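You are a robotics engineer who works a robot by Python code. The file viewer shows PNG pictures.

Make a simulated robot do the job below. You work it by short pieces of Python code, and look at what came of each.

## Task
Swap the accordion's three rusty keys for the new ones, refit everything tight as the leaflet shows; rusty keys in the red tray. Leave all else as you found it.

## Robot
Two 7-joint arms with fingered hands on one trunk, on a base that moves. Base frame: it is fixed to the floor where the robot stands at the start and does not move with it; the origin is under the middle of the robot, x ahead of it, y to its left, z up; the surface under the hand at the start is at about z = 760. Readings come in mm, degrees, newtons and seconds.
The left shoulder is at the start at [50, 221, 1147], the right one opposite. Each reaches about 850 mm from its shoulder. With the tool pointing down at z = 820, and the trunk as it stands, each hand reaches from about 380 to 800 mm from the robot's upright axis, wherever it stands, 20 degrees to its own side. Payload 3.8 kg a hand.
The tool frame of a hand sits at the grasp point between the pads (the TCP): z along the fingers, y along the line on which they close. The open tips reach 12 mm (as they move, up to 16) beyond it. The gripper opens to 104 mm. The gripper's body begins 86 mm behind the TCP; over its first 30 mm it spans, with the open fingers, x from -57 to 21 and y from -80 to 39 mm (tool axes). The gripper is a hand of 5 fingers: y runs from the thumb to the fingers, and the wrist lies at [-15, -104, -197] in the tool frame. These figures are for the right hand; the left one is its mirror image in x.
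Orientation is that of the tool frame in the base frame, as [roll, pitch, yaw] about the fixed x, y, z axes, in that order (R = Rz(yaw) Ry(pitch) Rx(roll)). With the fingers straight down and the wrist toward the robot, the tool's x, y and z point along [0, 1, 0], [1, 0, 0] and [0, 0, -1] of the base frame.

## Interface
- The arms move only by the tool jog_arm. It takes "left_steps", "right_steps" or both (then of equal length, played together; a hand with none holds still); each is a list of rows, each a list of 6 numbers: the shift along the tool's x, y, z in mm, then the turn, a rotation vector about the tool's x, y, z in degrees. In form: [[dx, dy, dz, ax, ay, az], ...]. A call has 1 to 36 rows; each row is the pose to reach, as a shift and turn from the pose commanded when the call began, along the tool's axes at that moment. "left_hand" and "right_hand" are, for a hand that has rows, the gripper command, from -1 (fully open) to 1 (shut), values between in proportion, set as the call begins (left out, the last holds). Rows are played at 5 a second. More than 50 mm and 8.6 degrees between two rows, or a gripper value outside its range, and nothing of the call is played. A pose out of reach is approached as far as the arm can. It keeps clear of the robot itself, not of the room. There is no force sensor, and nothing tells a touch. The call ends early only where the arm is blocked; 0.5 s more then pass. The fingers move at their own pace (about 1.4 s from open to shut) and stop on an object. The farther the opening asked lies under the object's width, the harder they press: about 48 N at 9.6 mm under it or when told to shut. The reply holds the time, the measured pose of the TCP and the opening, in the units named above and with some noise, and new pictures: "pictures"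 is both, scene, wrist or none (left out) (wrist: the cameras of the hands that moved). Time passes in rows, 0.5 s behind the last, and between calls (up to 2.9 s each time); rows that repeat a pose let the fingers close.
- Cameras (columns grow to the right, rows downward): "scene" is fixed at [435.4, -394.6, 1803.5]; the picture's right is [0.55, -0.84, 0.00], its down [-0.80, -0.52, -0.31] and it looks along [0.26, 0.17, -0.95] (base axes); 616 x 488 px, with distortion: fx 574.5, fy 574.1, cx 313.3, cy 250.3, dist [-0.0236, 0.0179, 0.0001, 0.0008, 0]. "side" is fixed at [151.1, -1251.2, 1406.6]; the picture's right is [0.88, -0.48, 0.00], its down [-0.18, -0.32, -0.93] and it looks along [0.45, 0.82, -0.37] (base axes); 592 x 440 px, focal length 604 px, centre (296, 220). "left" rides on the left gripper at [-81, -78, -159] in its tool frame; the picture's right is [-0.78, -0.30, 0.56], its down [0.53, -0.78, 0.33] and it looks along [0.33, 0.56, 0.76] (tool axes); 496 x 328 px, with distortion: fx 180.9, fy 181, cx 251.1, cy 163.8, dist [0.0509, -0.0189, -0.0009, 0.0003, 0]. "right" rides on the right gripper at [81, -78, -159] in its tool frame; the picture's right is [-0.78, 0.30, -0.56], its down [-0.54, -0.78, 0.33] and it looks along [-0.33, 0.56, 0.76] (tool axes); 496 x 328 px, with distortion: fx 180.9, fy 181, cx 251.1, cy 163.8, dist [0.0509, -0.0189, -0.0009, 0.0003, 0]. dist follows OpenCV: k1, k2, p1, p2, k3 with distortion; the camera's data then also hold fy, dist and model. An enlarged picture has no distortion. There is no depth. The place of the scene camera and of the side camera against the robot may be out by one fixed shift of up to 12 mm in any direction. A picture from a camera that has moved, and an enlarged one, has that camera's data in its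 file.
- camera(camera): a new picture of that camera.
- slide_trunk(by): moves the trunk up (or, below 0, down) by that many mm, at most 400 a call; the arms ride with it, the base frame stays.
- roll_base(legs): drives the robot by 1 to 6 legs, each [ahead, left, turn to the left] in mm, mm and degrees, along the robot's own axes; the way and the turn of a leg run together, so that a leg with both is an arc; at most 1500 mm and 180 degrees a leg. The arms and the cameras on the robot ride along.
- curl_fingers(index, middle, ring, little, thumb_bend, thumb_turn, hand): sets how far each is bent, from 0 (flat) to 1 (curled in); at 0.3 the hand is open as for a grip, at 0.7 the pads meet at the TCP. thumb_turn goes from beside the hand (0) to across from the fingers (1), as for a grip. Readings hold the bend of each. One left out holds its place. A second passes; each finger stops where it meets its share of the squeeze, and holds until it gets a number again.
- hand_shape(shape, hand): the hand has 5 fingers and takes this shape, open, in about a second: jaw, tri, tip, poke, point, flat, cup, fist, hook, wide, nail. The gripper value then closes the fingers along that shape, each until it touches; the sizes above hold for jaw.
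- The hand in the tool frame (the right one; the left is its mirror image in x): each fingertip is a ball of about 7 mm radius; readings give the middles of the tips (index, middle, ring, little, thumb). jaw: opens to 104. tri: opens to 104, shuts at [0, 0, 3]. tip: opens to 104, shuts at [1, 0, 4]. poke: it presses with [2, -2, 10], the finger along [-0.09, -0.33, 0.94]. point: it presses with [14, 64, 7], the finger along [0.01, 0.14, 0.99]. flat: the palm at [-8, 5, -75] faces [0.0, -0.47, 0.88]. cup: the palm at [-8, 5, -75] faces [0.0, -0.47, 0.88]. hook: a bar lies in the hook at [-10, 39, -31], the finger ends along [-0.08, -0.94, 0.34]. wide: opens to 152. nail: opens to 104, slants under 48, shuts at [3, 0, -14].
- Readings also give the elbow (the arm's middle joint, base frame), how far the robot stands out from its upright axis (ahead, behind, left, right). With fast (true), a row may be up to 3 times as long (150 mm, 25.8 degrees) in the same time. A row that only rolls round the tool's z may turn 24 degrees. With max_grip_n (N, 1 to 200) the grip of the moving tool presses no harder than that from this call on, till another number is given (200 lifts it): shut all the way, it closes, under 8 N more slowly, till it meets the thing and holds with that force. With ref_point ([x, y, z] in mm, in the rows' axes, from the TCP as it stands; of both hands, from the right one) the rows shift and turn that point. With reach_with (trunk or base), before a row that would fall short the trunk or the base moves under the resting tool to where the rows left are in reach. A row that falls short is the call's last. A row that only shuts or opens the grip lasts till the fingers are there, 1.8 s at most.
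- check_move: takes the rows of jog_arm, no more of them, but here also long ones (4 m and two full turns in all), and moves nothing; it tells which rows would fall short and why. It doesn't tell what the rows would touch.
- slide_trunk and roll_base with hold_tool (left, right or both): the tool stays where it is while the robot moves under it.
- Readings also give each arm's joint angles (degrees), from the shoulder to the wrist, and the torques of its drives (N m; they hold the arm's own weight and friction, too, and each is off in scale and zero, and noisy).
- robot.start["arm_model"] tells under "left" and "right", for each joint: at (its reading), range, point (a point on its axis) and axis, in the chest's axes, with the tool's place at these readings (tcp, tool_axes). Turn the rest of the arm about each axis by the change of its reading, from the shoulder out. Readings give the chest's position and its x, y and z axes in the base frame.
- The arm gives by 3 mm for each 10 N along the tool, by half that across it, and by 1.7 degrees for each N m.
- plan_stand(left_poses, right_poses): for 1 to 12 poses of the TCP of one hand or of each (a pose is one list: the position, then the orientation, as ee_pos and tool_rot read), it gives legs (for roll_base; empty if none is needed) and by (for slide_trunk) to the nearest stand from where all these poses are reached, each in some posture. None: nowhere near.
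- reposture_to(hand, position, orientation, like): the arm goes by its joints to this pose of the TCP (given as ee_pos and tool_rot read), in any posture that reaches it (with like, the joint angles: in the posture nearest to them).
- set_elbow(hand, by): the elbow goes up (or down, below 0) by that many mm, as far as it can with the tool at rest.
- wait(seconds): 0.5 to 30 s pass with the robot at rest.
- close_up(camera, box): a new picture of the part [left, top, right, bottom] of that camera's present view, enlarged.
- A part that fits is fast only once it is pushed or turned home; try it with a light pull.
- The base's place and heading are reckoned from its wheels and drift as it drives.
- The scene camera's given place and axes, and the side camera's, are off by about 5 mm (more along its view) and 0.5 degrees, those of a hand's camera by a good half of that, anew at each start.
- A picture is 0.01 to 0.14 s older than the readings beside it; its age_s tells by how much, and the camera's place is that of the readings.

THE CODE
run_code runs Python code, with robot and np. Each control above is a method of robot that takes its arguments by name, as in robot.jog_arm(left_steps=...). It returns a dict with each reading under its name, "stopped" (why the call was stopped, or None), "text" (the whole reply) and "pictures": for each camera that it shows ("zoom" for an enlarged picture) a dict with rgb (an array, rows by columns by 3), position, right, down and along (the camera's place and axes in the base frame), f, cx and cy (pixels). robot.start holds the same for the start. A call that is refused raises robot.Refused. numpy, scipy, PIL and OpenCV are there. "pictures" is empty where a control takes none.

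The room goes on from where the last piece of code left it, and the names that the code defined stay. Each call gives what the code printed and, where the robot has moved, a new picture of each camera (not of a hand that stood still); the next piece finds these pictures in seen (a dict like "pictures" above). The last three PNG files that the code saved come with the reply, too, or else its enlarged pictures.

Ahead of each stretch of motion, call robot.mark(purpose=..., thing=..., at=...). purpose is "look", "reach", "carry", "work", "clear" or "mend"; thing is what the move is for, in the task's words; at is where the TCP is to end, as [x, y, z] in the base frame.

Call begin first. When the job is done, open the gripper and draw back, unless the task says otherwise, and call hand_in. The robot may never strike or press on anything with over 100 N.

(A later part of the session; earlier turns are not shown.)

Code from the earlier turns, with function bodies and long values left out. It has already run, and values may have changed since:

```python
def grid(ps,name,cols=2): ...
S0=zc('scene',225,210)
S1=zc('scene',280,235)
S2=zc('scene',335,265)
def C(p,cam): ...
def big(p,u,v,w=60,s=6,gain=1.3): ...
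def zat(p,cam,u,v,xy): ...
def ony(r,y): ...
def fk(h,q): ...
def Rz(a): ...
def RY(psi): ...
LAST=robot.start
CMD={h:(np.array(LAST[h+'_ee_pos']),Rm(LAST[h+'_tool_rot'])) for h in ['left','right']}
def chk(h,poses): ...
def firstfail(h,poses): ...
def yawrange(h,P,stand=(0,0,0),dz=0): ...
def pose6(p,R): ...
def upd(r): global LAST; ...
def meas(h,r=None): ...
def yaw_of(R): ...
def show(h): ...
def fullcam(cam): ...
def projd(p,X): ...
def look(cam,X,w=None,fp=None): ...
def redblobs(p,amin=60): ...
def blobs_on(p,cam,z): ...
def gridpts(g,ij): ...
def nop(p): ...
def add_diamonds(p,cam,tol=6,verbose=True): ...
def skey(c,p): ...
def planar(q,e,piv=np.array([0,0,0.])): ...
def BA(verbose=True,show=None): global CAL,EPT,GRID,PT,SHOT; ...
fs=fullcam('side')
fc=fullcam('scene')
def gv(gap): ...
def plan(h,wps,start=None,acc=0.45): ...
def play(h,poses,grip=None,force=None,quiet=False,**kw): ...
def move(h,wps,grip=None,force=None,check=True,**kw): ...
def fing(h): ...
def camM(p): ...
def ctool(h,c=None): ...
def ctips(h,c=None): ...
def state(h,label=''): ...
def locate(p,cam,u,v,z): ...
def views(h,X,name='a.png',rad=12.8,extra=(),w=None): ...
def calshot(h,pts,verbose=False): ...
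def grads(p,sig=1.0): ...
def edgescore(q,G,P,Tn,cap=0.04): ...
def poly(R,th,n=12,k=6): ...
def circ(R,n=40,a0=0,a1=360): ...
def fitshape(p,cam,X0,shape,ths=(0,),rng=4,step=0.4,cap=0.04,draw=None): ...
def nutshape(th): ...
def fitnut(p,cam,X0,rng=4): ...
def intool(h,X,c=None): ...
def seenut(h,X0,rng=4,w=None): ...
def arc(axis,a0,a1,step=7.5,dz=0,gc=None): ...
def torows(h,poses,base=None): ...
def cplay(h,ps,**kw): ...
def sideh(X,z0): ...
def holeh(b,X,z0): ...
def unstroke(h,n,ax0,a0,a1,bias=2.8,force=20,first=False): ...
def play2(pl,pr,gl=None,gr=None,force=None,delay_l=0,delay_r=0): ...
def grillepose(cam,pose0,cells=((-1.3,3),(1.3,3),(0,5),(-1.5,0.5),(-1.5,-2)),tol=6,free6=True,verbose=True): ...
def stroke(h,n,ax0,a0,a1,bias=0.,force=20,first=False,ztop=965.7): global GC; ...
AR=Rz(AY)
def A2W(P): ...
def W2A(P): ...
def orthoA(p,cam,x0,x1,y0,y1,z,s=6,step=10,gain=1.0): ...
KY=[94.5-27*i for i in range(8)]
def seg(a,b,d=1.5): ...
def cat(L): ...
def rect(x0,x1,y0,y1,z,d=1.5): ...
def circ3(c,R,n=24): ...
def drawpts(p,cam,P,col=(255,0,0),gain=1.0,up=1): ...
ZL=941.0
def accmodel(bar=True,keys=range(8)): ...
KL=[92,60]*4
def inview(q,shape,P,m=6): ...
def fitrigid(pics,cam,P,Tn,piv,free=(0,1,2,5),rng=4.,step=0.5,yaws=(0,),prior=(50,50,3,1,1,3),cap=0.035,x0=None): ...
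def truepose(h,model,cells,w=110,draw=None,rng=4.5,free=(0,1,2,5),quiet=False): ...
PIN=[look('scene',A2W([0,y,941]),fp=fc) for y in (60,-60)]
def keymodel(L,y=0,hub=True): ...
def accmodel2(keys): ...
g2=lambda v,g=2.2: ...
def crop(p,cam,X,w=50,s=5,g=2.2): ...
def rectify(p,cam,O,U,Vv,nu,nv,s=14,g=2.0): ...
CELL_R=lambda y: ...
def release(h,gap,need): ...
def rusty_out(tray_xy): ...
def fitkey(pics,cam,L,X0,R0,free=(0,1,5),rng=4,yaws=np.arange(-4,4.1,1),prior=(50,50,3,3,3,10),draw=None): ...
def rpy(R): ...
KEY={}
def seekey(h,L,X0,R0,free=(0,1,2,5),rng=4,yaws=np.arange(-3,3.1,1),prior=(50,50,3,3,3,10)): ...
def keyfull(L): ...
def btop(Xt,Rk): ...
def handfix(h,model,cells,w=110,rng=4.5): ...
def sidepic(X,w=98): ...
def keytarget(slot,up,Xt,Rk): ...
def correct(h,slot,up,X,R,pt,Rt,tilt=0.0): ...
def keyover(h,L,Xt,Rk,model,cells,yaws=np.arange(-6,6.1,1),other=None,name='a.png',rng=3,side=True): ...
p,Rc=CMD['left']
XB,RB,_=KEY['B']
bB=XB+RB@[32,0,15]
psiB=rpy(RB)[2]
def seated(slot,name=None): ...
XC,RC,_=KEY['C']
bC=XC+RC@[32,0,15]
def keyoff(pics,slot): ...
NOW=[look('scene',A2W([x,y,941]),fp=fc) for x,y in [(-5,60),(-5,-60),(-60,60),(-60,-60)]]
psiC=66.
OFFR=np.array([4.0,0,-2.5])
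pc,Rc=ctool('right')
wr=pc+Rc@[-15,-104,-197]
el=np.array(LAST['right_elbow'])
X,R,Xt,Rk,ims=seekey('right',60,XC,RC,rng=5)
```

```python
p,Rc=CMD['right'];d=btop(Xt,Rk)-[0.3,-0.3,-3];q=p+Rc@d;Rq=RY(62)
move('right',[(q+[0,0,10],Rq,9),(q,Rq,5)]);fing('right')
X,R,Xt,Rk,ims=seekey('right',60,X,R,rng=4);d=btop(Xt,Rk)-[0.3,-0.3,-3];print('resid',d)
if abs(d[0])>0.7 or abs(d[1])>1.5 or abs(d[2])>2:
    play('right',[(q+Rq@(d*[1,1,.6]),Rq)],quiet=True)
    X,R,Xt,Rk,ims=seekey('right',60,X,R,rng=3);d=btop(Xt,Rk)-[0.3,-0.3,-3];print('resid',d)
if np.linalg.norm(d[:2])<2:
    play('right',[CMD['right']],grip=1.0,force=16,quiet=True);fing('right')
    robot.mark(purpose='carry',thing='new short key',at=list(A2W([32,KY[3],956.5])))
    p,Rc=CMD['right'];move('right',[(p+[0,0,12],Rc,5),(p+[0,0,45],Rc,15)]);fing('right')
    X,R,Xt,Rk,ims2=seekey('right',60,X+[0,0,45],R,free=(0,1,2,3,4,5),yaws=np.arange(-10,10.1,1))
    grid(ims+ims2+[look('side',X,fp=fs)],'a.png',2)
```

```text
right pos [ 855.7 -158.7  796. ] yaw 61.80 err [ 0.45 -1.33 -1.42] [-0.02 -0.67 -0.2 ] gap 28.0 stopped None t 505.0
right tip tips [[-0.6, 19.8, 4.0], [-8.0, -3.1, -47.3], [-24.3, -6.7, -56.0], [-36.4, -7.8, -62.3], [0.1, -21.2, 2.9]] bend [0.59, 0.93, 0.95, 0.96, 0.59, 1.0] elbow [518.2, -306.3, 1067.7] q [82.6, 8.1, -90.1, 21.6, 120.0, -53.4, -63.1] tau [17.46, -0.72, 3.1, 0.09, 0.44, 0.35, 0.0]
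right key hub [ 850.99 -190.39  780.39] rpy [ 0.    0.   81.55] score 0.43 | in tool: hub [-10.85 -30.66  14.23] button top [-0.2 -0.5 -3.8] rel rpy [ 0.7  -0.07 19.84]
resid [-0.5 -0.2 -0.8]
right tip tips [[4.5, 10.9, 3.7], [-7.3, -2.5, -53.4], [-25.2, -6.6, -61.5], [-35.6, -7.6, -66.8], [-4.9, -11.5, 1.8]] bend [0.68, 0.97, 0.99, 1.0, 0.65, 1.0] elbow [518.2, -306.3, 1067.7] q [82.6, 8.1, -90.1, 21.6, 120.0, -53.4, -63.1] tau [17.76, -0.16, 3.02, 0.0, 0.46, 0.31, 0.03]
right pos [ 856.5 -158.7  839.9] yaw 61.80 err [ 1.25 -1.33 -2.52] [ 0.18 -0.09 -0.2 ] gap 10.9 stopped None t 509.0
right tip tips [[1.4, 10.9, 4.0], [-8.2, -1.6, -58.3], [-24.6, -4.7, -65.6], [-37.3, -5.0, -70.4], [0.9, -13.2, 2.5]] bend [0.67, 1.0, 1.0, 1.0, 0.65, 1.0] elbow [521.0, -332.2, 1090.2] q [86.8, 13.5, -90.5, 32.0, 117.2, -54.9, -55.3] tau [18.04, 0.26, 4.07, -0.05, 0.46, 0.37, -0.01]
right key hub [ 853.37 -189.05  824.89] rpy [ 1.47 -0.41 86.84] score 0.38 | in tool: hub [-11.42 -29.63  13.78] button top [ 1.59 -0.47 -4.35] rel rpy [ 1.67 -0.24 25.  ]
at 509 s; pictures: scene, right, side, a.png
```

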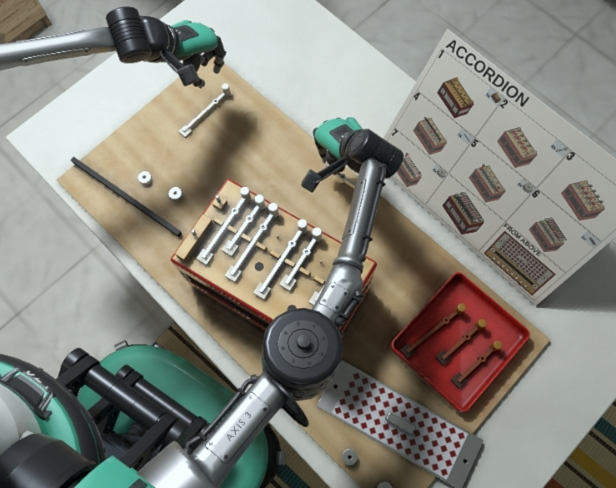

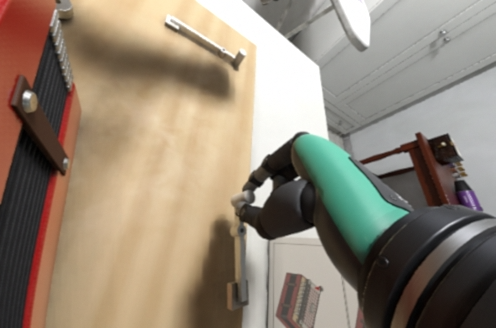

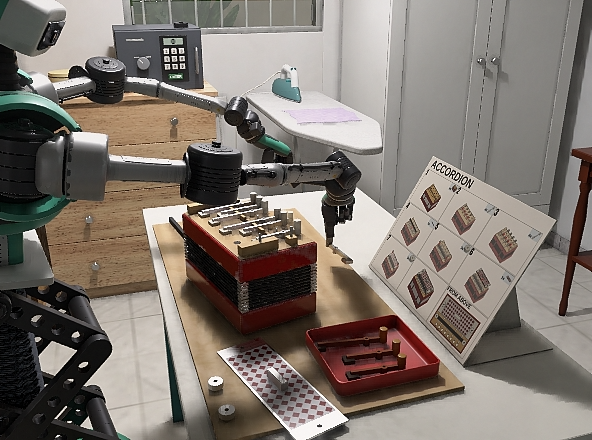

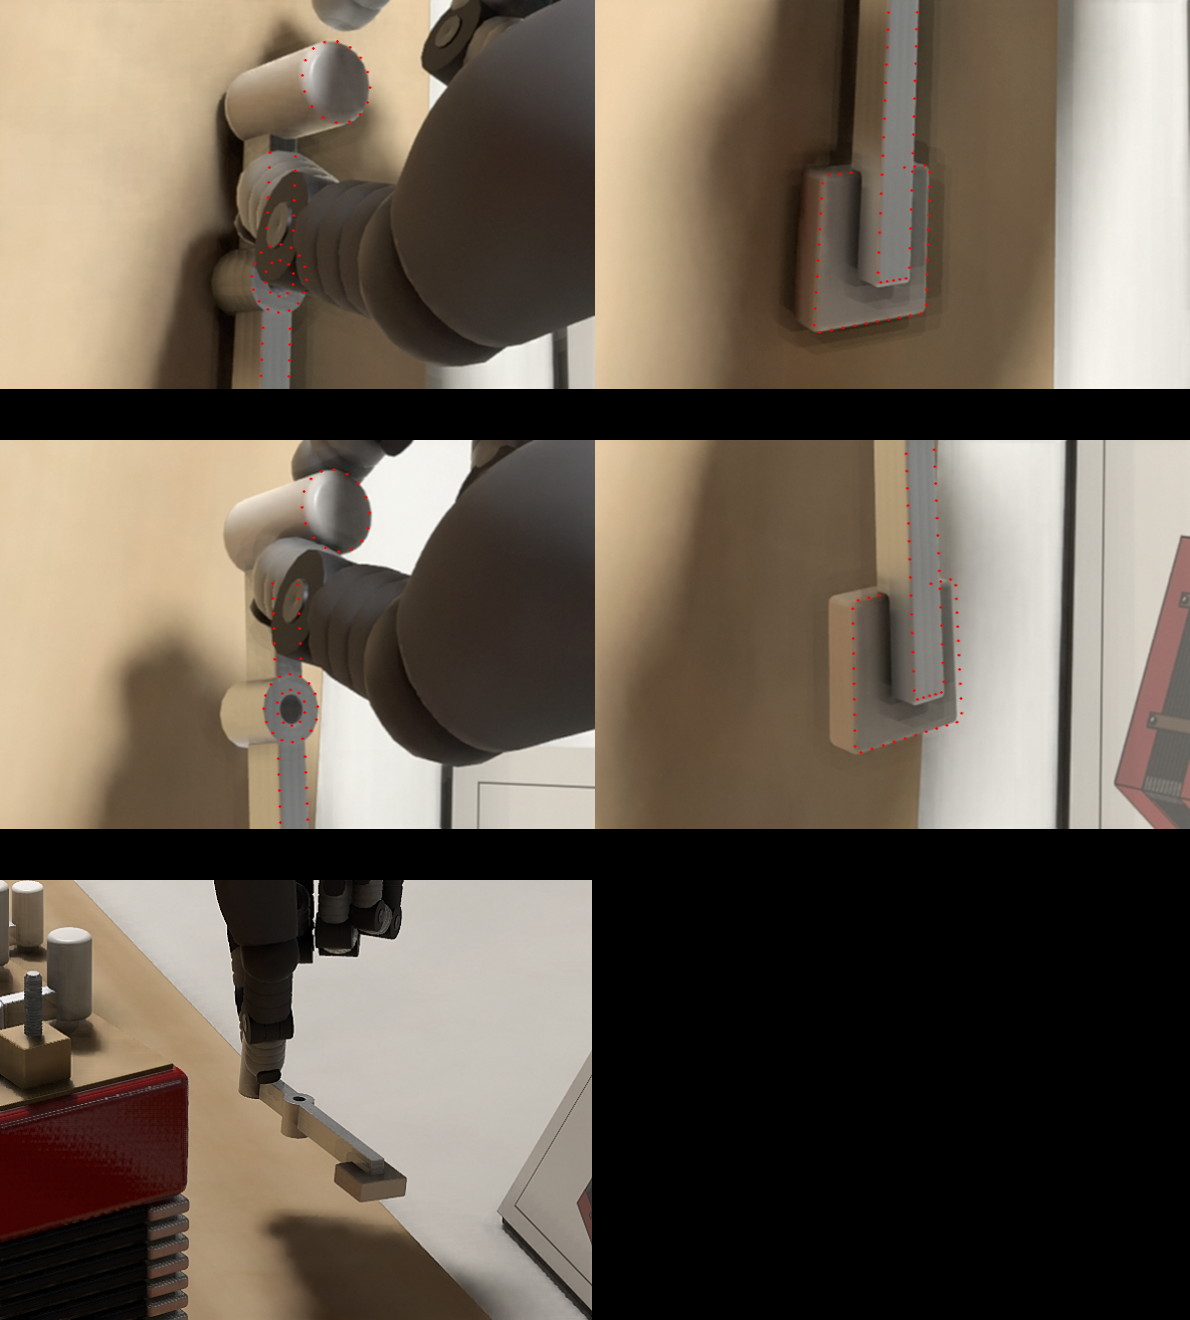

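```python
OFFR=np.array([3.6,-0.6,-2.6]);q,Rq=keytarget(3,18,Xt,Rk);Rq=RY(yaw_of(Rq));print(yaw_of(Rq))
q=A2W([0,KY[3],ZL+.4+18])-Rq@Xt
p,Rc=CMD['right']
move('right',[([835,-165,960],RY(48),34,7),([790,-175,1015],RY(22),30,7),(q-OFFR+[8,0,40],RY(yaw_of(Rq)+3),26,7),(q-OFFR+[0,0,14],Rq,13),(q-OFFR,Rq,7)]);fing('right')
M6n=accmodel2([0,2,4,5,7])
CELL_C=[[0,KY[3]+35,941],[0,100,941],[-70,KY[3]+30,941],[-50,-30,941]]
X,R,Xt,Rk,pt,Rt=keyover('right',60,Xt,Rk,M6n,CELL_C,yaws=np.arange(-10,10.1,1),rng=5)
```

```text
-22.72378713996879
right pos [ 692.1 -183.   972.9] yaw -22.60 err [ 3.49 -1.42 -2.88] [-0.29  0.34  0.12] gap 10.9 stopped None t 513.3
right tip tips [[1.4, 10.9, 4.0], [-8.2, -1.6, -58.3], [-24.6, -4.7, -65.6], [-37.3, -5.0, -70.4], [1.9, -13.2, 1.8]] bend [0.67, 1.0, 1.0, 1.0, 0.65, 1.0] elbow [458.7, -429.0, 1273.4] q [130.9, 32.7, -123.0, 112.4, 73.3, -73.2, 102.8] tau [12.3, -1.09, 6.21, -3.31, -0.68, -0.28, 0.0]
right TCP acc [ 32.04  11.41 971.34] yaw -24.93 score 0.56 true-cmd [ 3.96 -0.51 -4.43]
key hub top acc [  0.23  14.39 959.77] bottom [  0.35  14.83 945.78] rpy rel [ 1.8  -0.45 -1.38] score 0.61 in tool [-10.6  -30.11  11.64]
at 513 s; pictures: scene, right, side, a.png
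```

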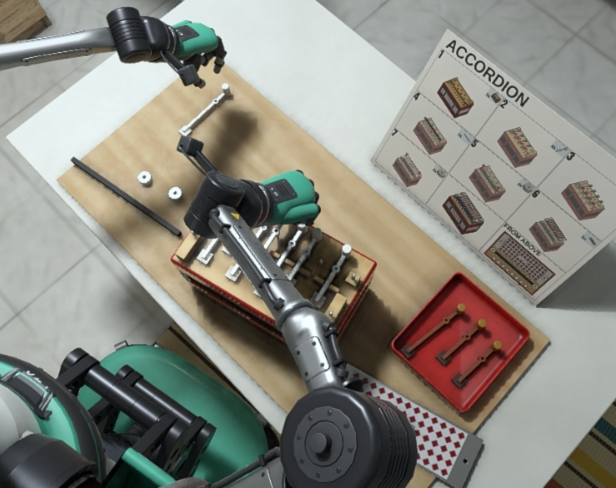

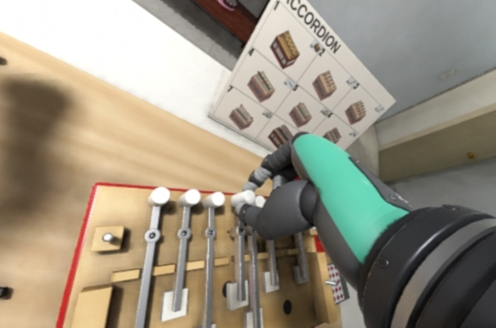

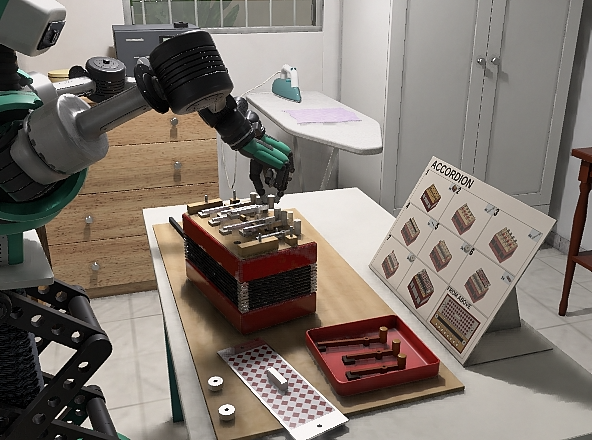

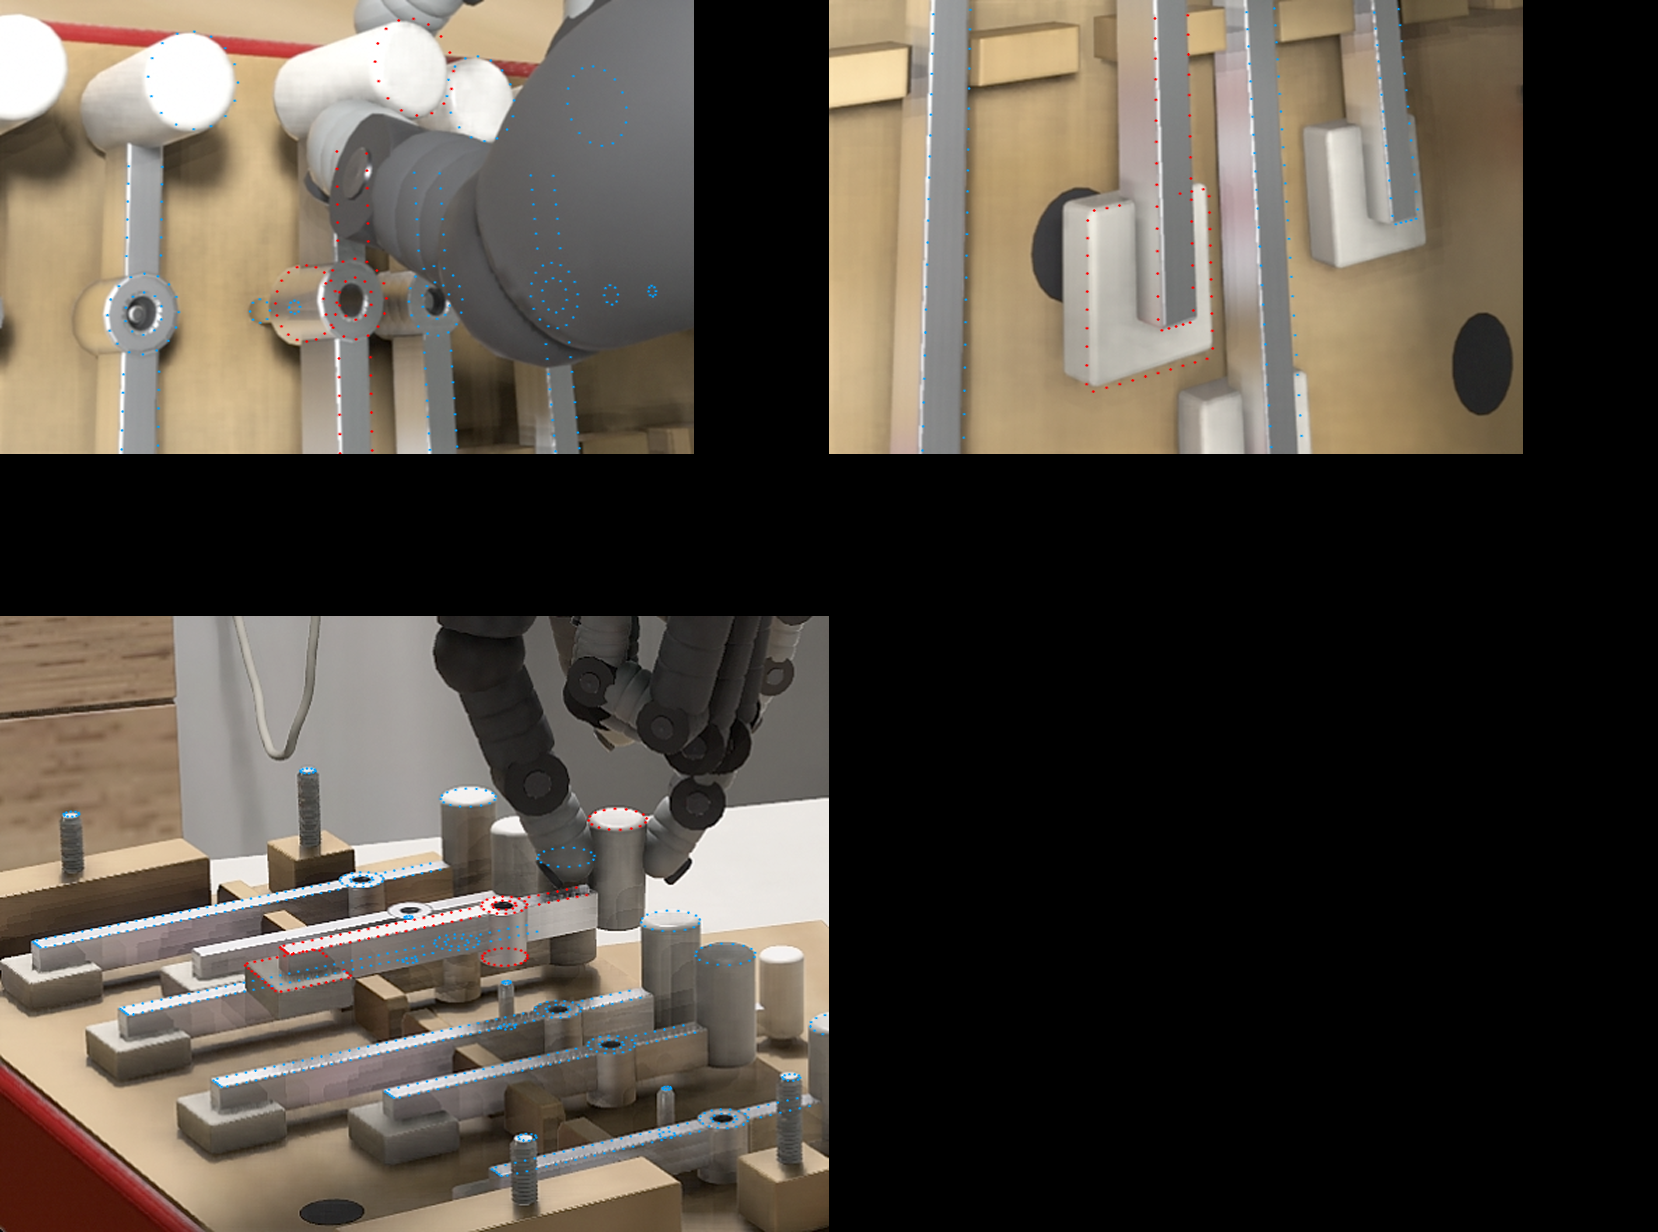

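```python
robot.mark(purpose='work',thing='new short key',at=list(A2W([32,KY[3],953])))
q,Rq=correct('right',3,13.7,X,R,pt,Rt,tilt=0.5)
move('right',[(q,Rq,2.5,1.5)],check=False)
X,R,Xt,Rk,pt,Rt=keyover('right',60,Xt,Rk,M6n,CELL_C,rng=2,yaws=np.arange(-3,3.1,1))
e=W2A(X+R@[0,0,-14])-[0,KY[3],0];print('miss',e)
if np.linalg.norm(e[:2])<1.0:
    q,Rq=correct('right',3,13.7,X,R,pt,Rt,tilt=0.0)
    move('right',[(q+[0,0,-1],Rq,1.5),(q+[0,0,-7],Rq,2)],check=False);fing('right')
    X,R,Xt,Rk,pt,Rt=keyover('right',60,Xt,Rk,M6n,CELL_C,rng=2,yaws=np.arange(-3,3.1,1))
```

```text
right pos [ 690.8 -183.1  968. ] yaw -21.49 err [ 2.36 -1.35 -3.01] [-0.13 -0.11 -0.15] gap 10.9 stopped None t 514.0
right TCP acc [ 31.62  11.31 966.52] yaw -23.89 score 0.52 true-cmd [ 3.71 -0.45 -4.49]
key hub top acc [  0.02  14.36 954.78] bottom [  0.04  15.   940.79] rpy rel [ 2.64 -0.1   0.79] score 0.64 in tool [ -9.76 -30.19  11.8 ]
miss [  0.04   1.5  940.79]
at 514 s; pictures: scene, right, side, a.png
```

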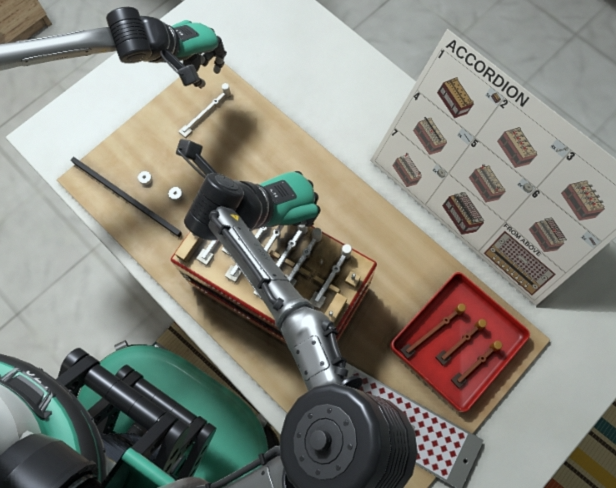

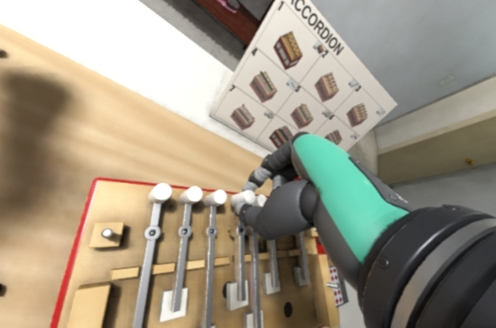

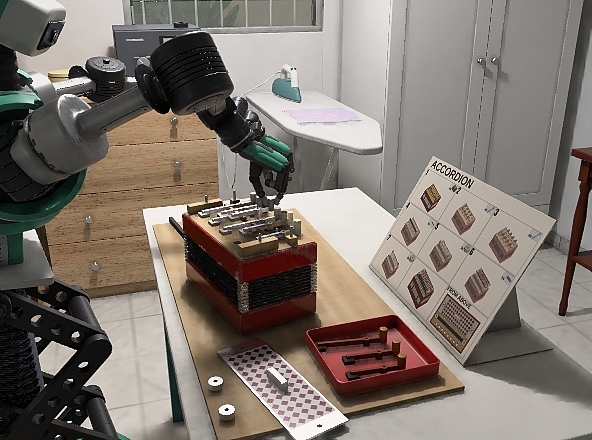

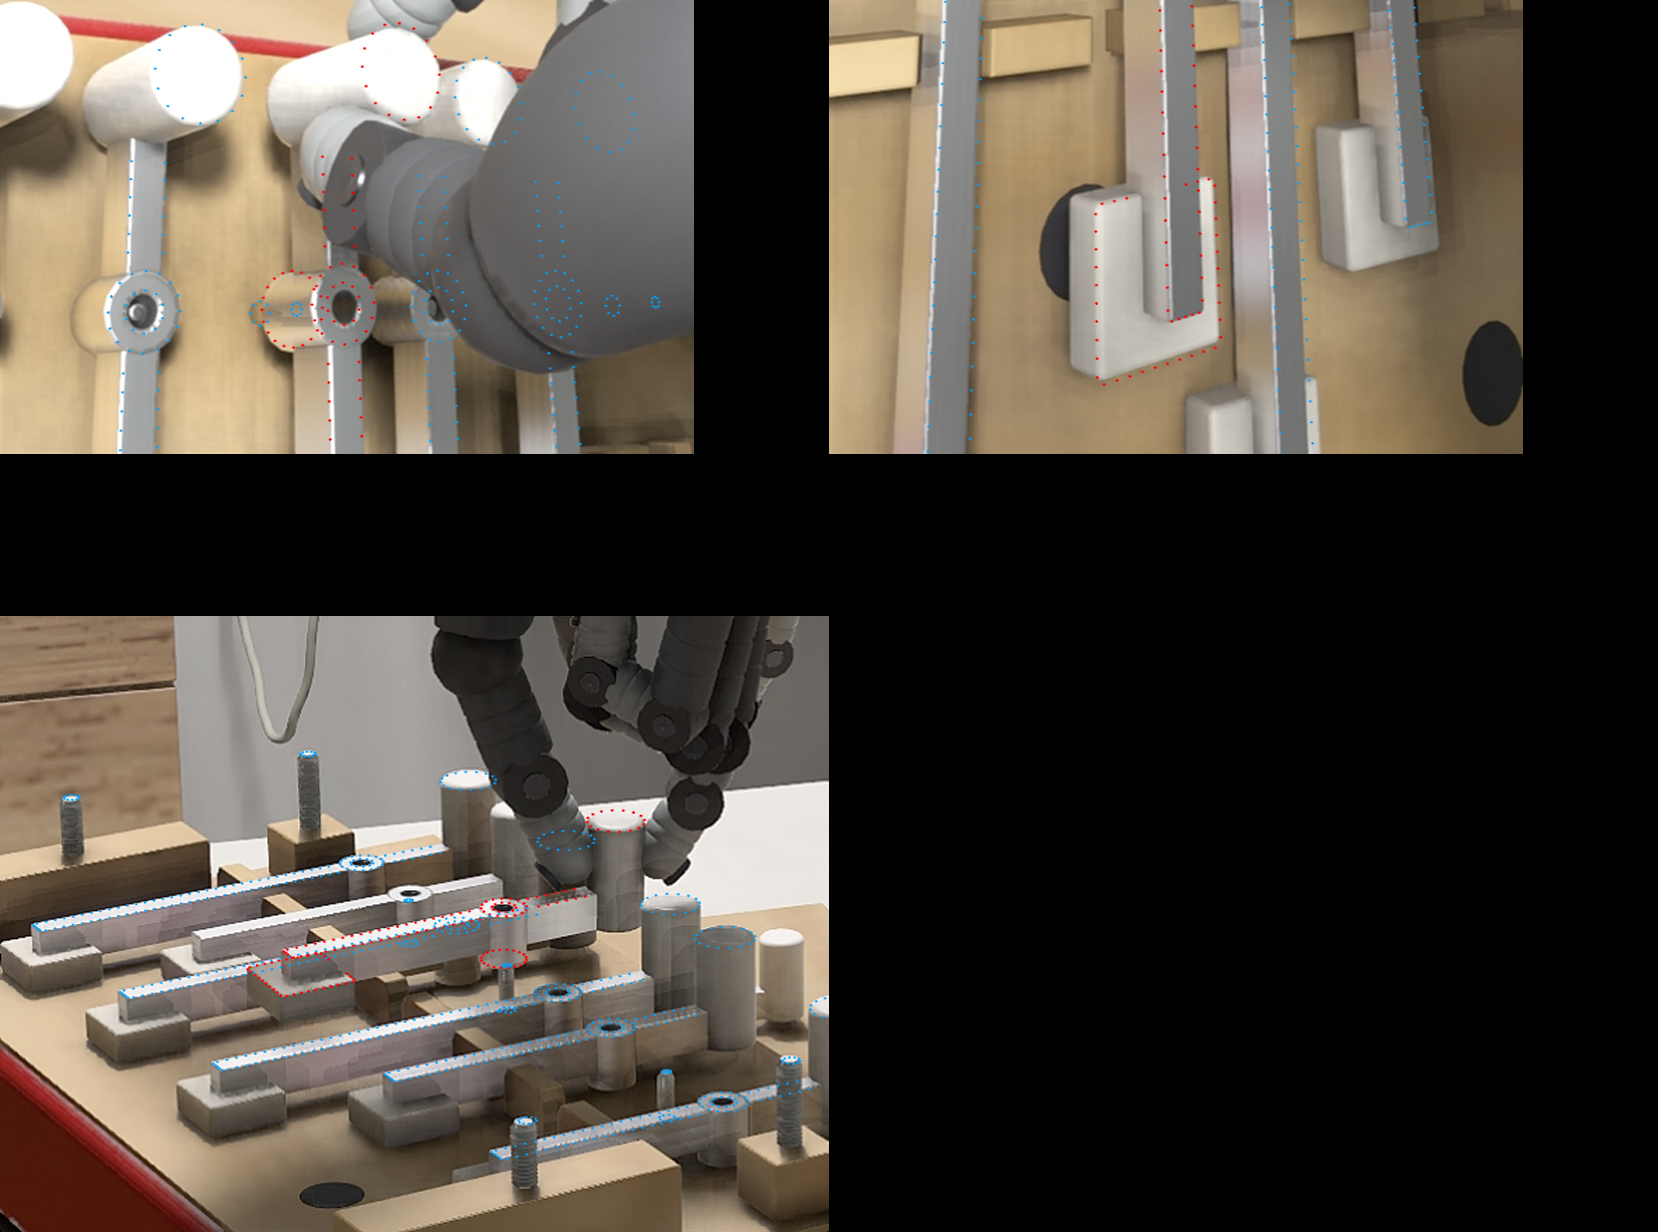

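```python
p,Rc=CMD['right'];q=p-AR@[e[0],e[1]-0.15,0]
play('right',[(q+[0,0,-0.3],Rc)],quiet=True)
X,R,Xt,Rk,pt,Rt=keyover('right',60,Xt,Rk,M6n,CELL_C,rng=2,yaws=np.arange(-3,3.1,1))
e=W2A(X+R@[0,0,-14])-[0,KY[3],0];print('miss',e)
if np.linalg.norm(e[:2])<1.0:
    p,Rc=CMD['right'];q=p-AR@[e[0],e[1],0]*0.6
    move('right',[(q+[0,0,-1],Rc,1.5),(q+[0,0,-7],Rc,2)],check=False);fing('right')
    X,R,Xt,Rk,pt,Rt=keyover('right',60,Xt,Rk,M6n,CELL_C,rng=2,yaws=np.arange(-3,3.1,1))
```

```text
right TCP acc [ 31.4   10.45 966.24] yaw -23.89 score 0.55 true-cmd [ 3.51  0.04 -4.47]
key hub top acc [ -0.26  13.46 954.47] bottom [ -0.25  14.2  940.49] rpy rel [ 3.02 -0.08  0.76] score 0.64 in tool [ -9.83 -30.23  11.81]
miss [ -0.25   0.7  940.49]
right pos [ 690.6 -184.7  961.7] yaw -21.59 err [ 1.98 -1.18 -2.01] [-0.23 -0.07 -0.25] gap 10.9 stopped None t 516.0
right tip tips [[1.4, 10.9, 4.0], [-8.2, -1.6, -58.3], [-24.6, -4.7, -65.6], [-37.3, -5.0, -70.4], [1.9, -13.2, 1.8]] bend [0.67, 1.0, 1.0, 1.0, 0.65, 1.0] elbow [465.0, -430.3, 1267.8] q [129.7, 32.6, -123.8, 112.7, 71.4, -72.5, 102.9] tau [12.09, -0.9, 6.04, -3.04, -0.77, -0.32, 0.06]
right TCP acc [ 31.46   9.56 959.42] yaw -23.85 score 0.54 true-cmd [ 3.44 -0.44 -4.3 ]
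key hub top acc [  0.23  12.96 947.81] bottom [  0.31  13.8  933.83] rpy rel [ 3.43 -0.36  0.25] score 0.66 in tool [ -9.3  -29.99  11.67]
at 516 s; pictures: scene, right, side, a.png
```

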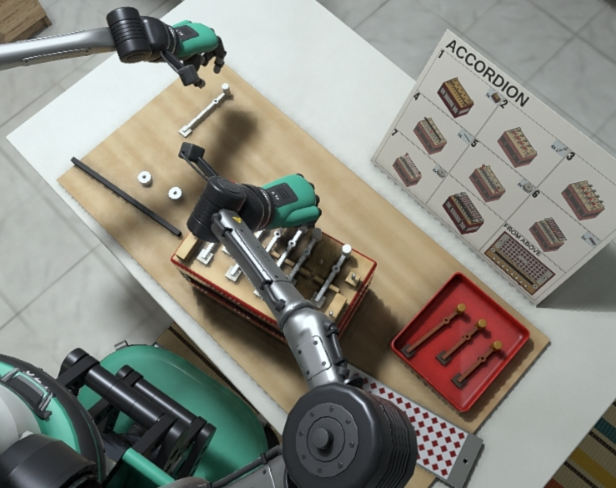

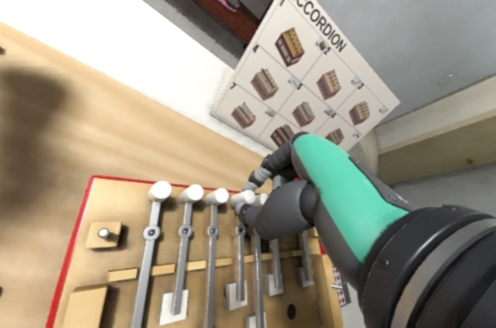

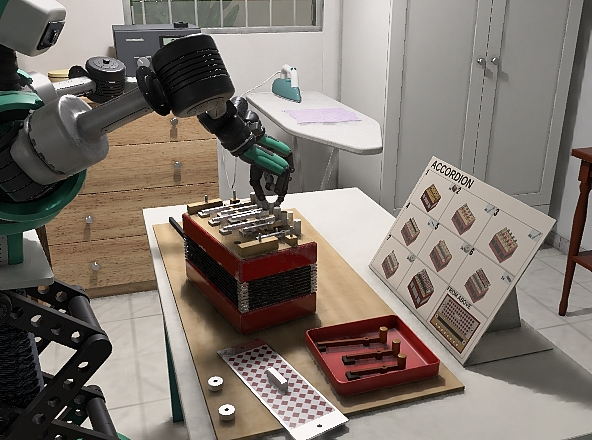

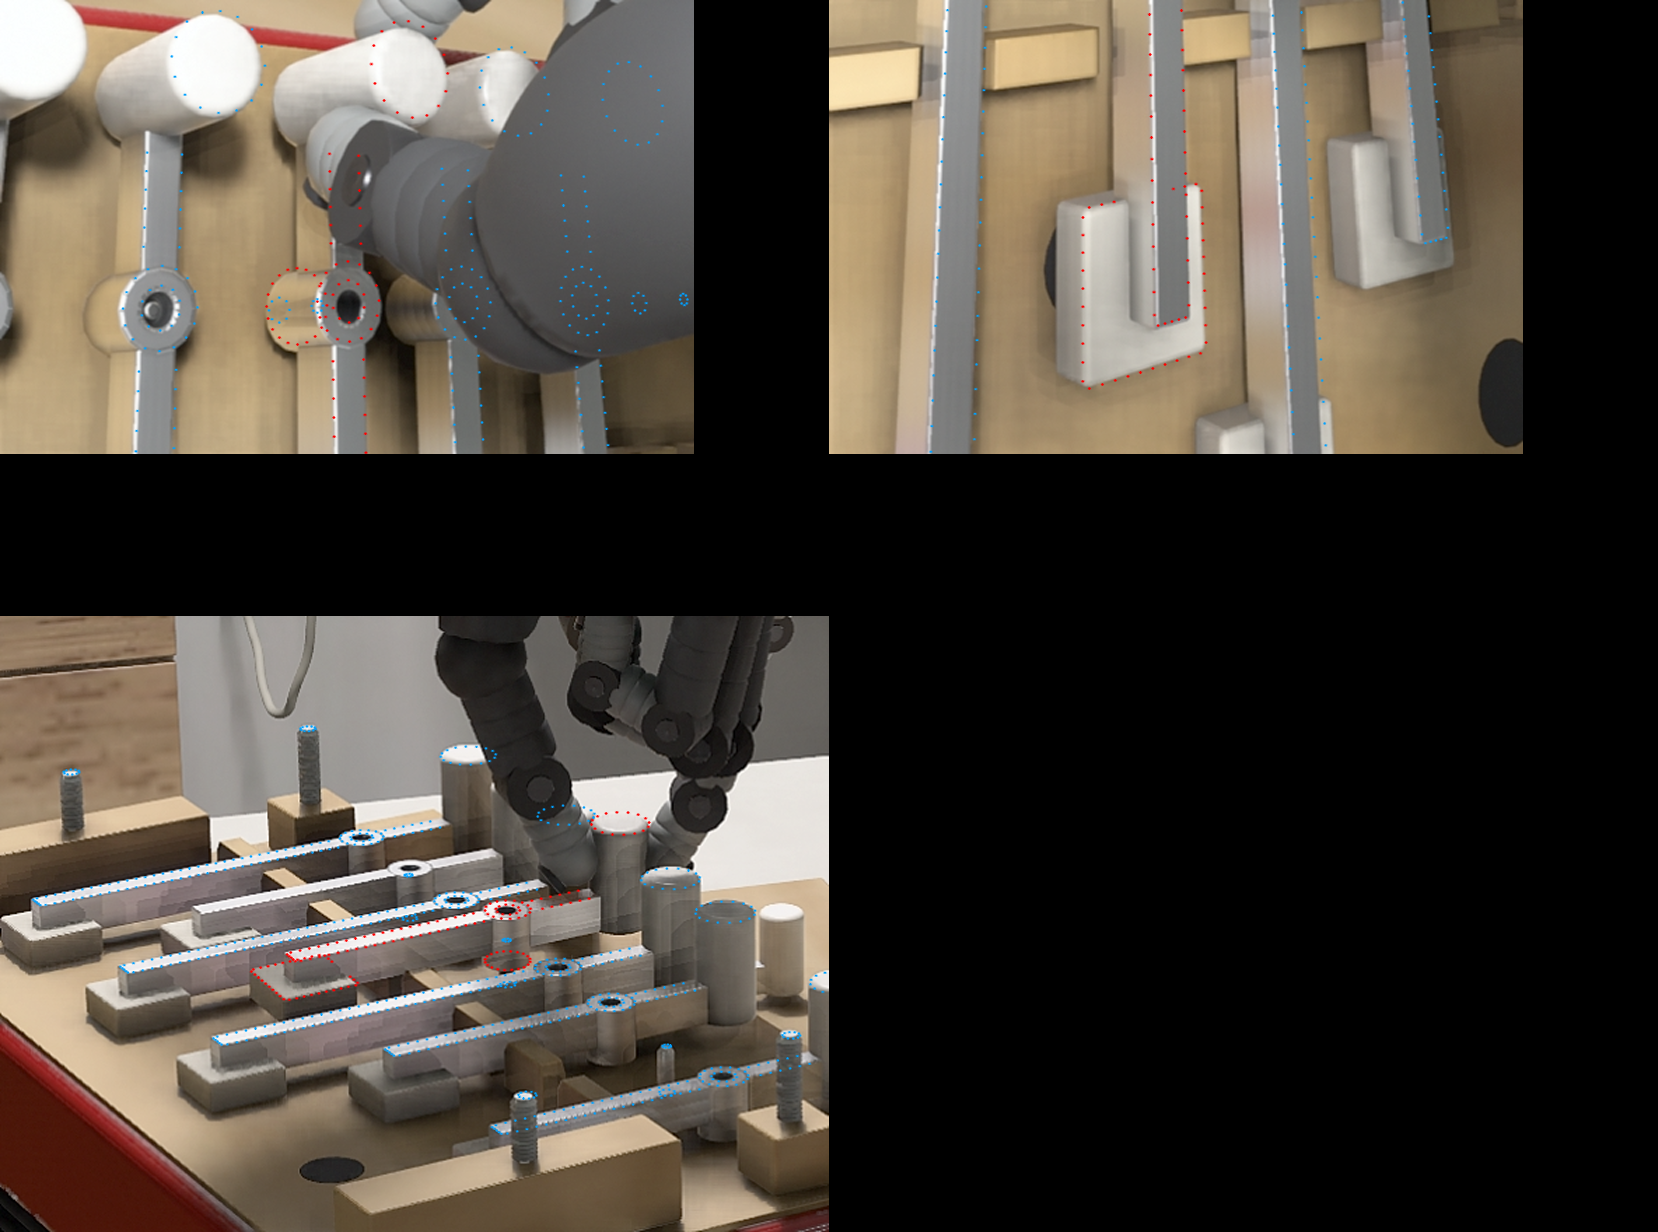

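```python
import inspect
p,R=CMD['right']
robot.mark(purpose='work',thing='new short key (slot 4 from the left)',at=list(p+[0,0,-8.3]))
move('right',[(p+[0,0,-8.3],R,3.0)])
X,Rr_,Xt,Rk,pt,Rt=keyover('right',60,Xt,Rk,M6n,CELL_C,rng=2,yaws=np.arange(-3,3.1,1))
fing('right')
```

```text
right pos [ 690.8 -185.   954. ] yaw -21.59 err [ 2.18 -1.48 -1.41] [-0.23 -0.07 -0.25] gap 11.1 stopped None t 517.1
right TCP acc [ 32.43   9.54 952.14] yaw -23.58 score 0.51 true-cmd [ 4.41 -0.42 -3.27]
key hub top acc [ -0.08  12.73 941.04] bottom [  0.15  13.88 927.09] rpy rel [ 4.69 -0.98  0.83] score 0.49 in tool [ -9.88 -31.12  11.11]
right tip tips [[1.4, 10.9, 4.0], [-8.2, -1.6, -58.3], [-24.6, -4.7, -65.6], [-37.3, -5.0, -70.4], [1.9, -13.2, 1.8]] bend [0.67, 1.0, 1.0, 1.0, 0.65, 1.0] elbow [462.6, -430.0, 1265.0] q [128.8, 32.6, -124.1, 112.7, 70.4, -72.1, 103.6] tau [11.84, -0.18, 5.31, -2.47, -0.35, -0.35, -0.07]
at 517 s; pictures: scene, right, side, a.png
```

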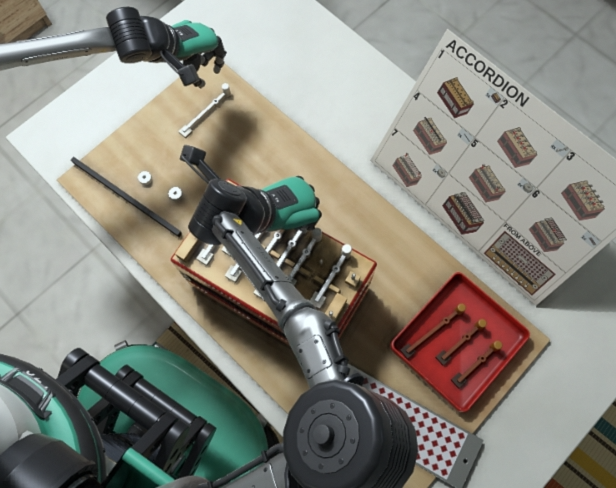

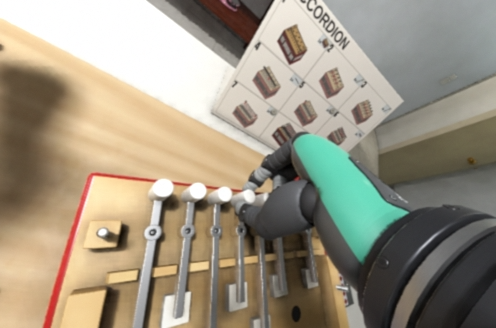

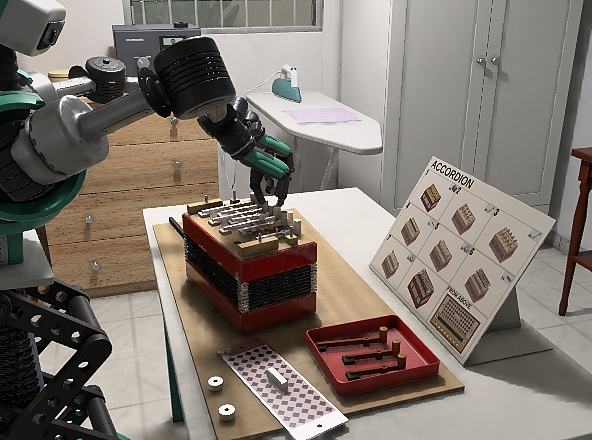

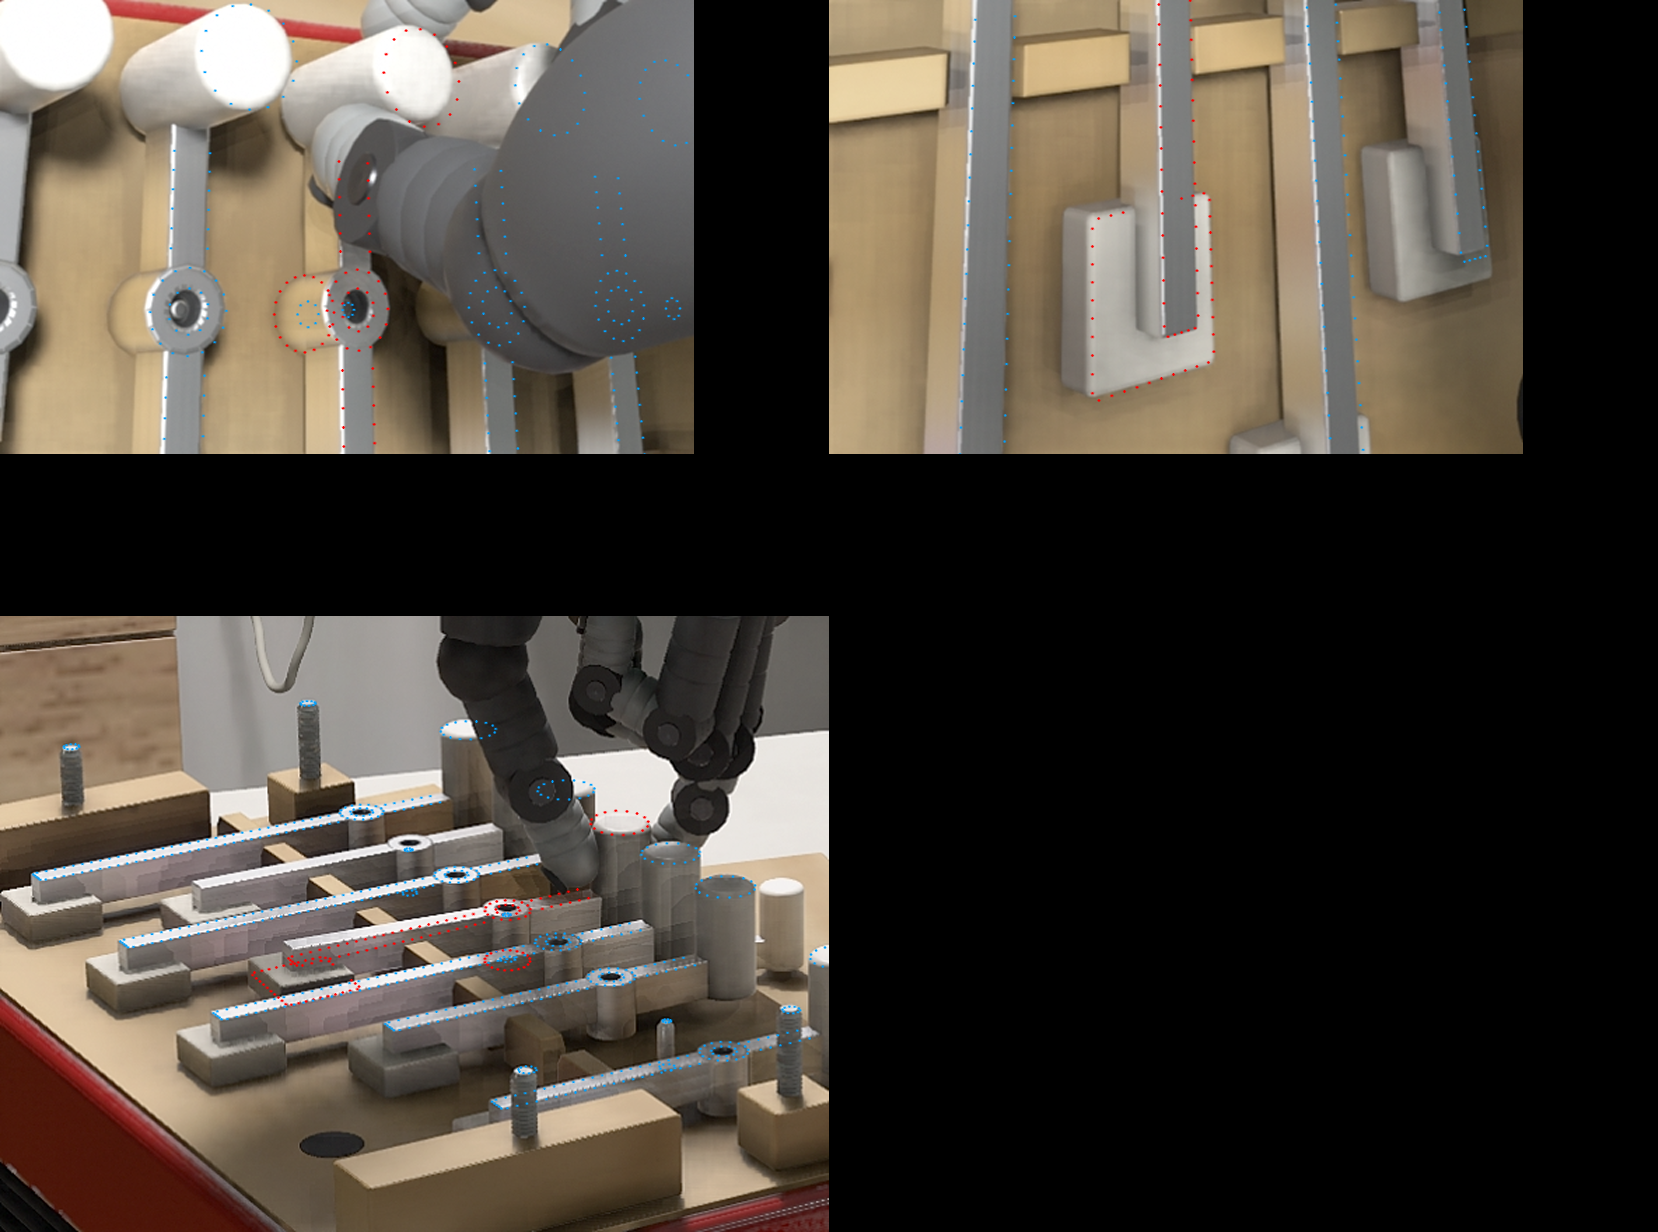

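```python
p,R=CMD['right']
robot.mark(purpose='clear',thing='new short key (slot 4 from the left)',at=[800,-340,1020])
move('right',[(p+[0,0,2.6],R,3.0)])
release('right',25,36)
p,R=CMD['right']
print(XB,rpy(RB),bB,psiB)
pr=plan('right',[(p+[0,0,25],R,14),(p+[10,-10,60],R,30),(np.array([800,-340,1020.]),RY(48),42)])
pl=plan('left',[(bB+[-3.3,-0.5,45],RY(psiB),25)])
robot.mark(purpose='reach',thing='new long key',at=list(bB+[-3.3,-0.5,45]))
play2(pl,pr,delay_l=3)
ims=seated(3)
X,R,XtB,RkB,ims2=seekey('left',92,XB,RB)
grid(ims+ims2,'a.png',2)
```

```text
right pos [ 690.4 -184.6  955. ] yaw -21.59 err [ 1.78 -1.08 -3.01] [-0.23 -0.07 -0.25] gap 11.1 stopped None t 517.9
released: tips apart 40.6 t 519.4
[876.14 132.99 780.3 ] [ 0.    0.   -8.53] [907.78 128.24 795.3 ] -8.52841445782695
left pos [907.5 125.1 837.8] yaw -8.40 err [ 3.02 -2.64 -2.5 ] [ 0.14 -0.43  0.13] gap 27.7 stopped None t 523.2
right pos [ 801.4 -343.  1016.9] yaw 48.00 err [ 1.4 -3.  -3.1] [-0.22  0.2   0.  ] gap 26.0 stopped None t 523.2
key 4 off its seat by [-0.12 -0.23  0.14  0.06 -0.03 -1.67] score 0.86
left key hub [873.27 129.63 780.48] rpy [ 0.    0.   -8.72] score 0.65 | in tool: hub [ -0.8  -32.36  54.74] button top [-1.1  -0.26 36.91] rel rpy [-0.01  0.31 -0.54]
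at 523 s; pictures: scene, right, left, side, a.png
```

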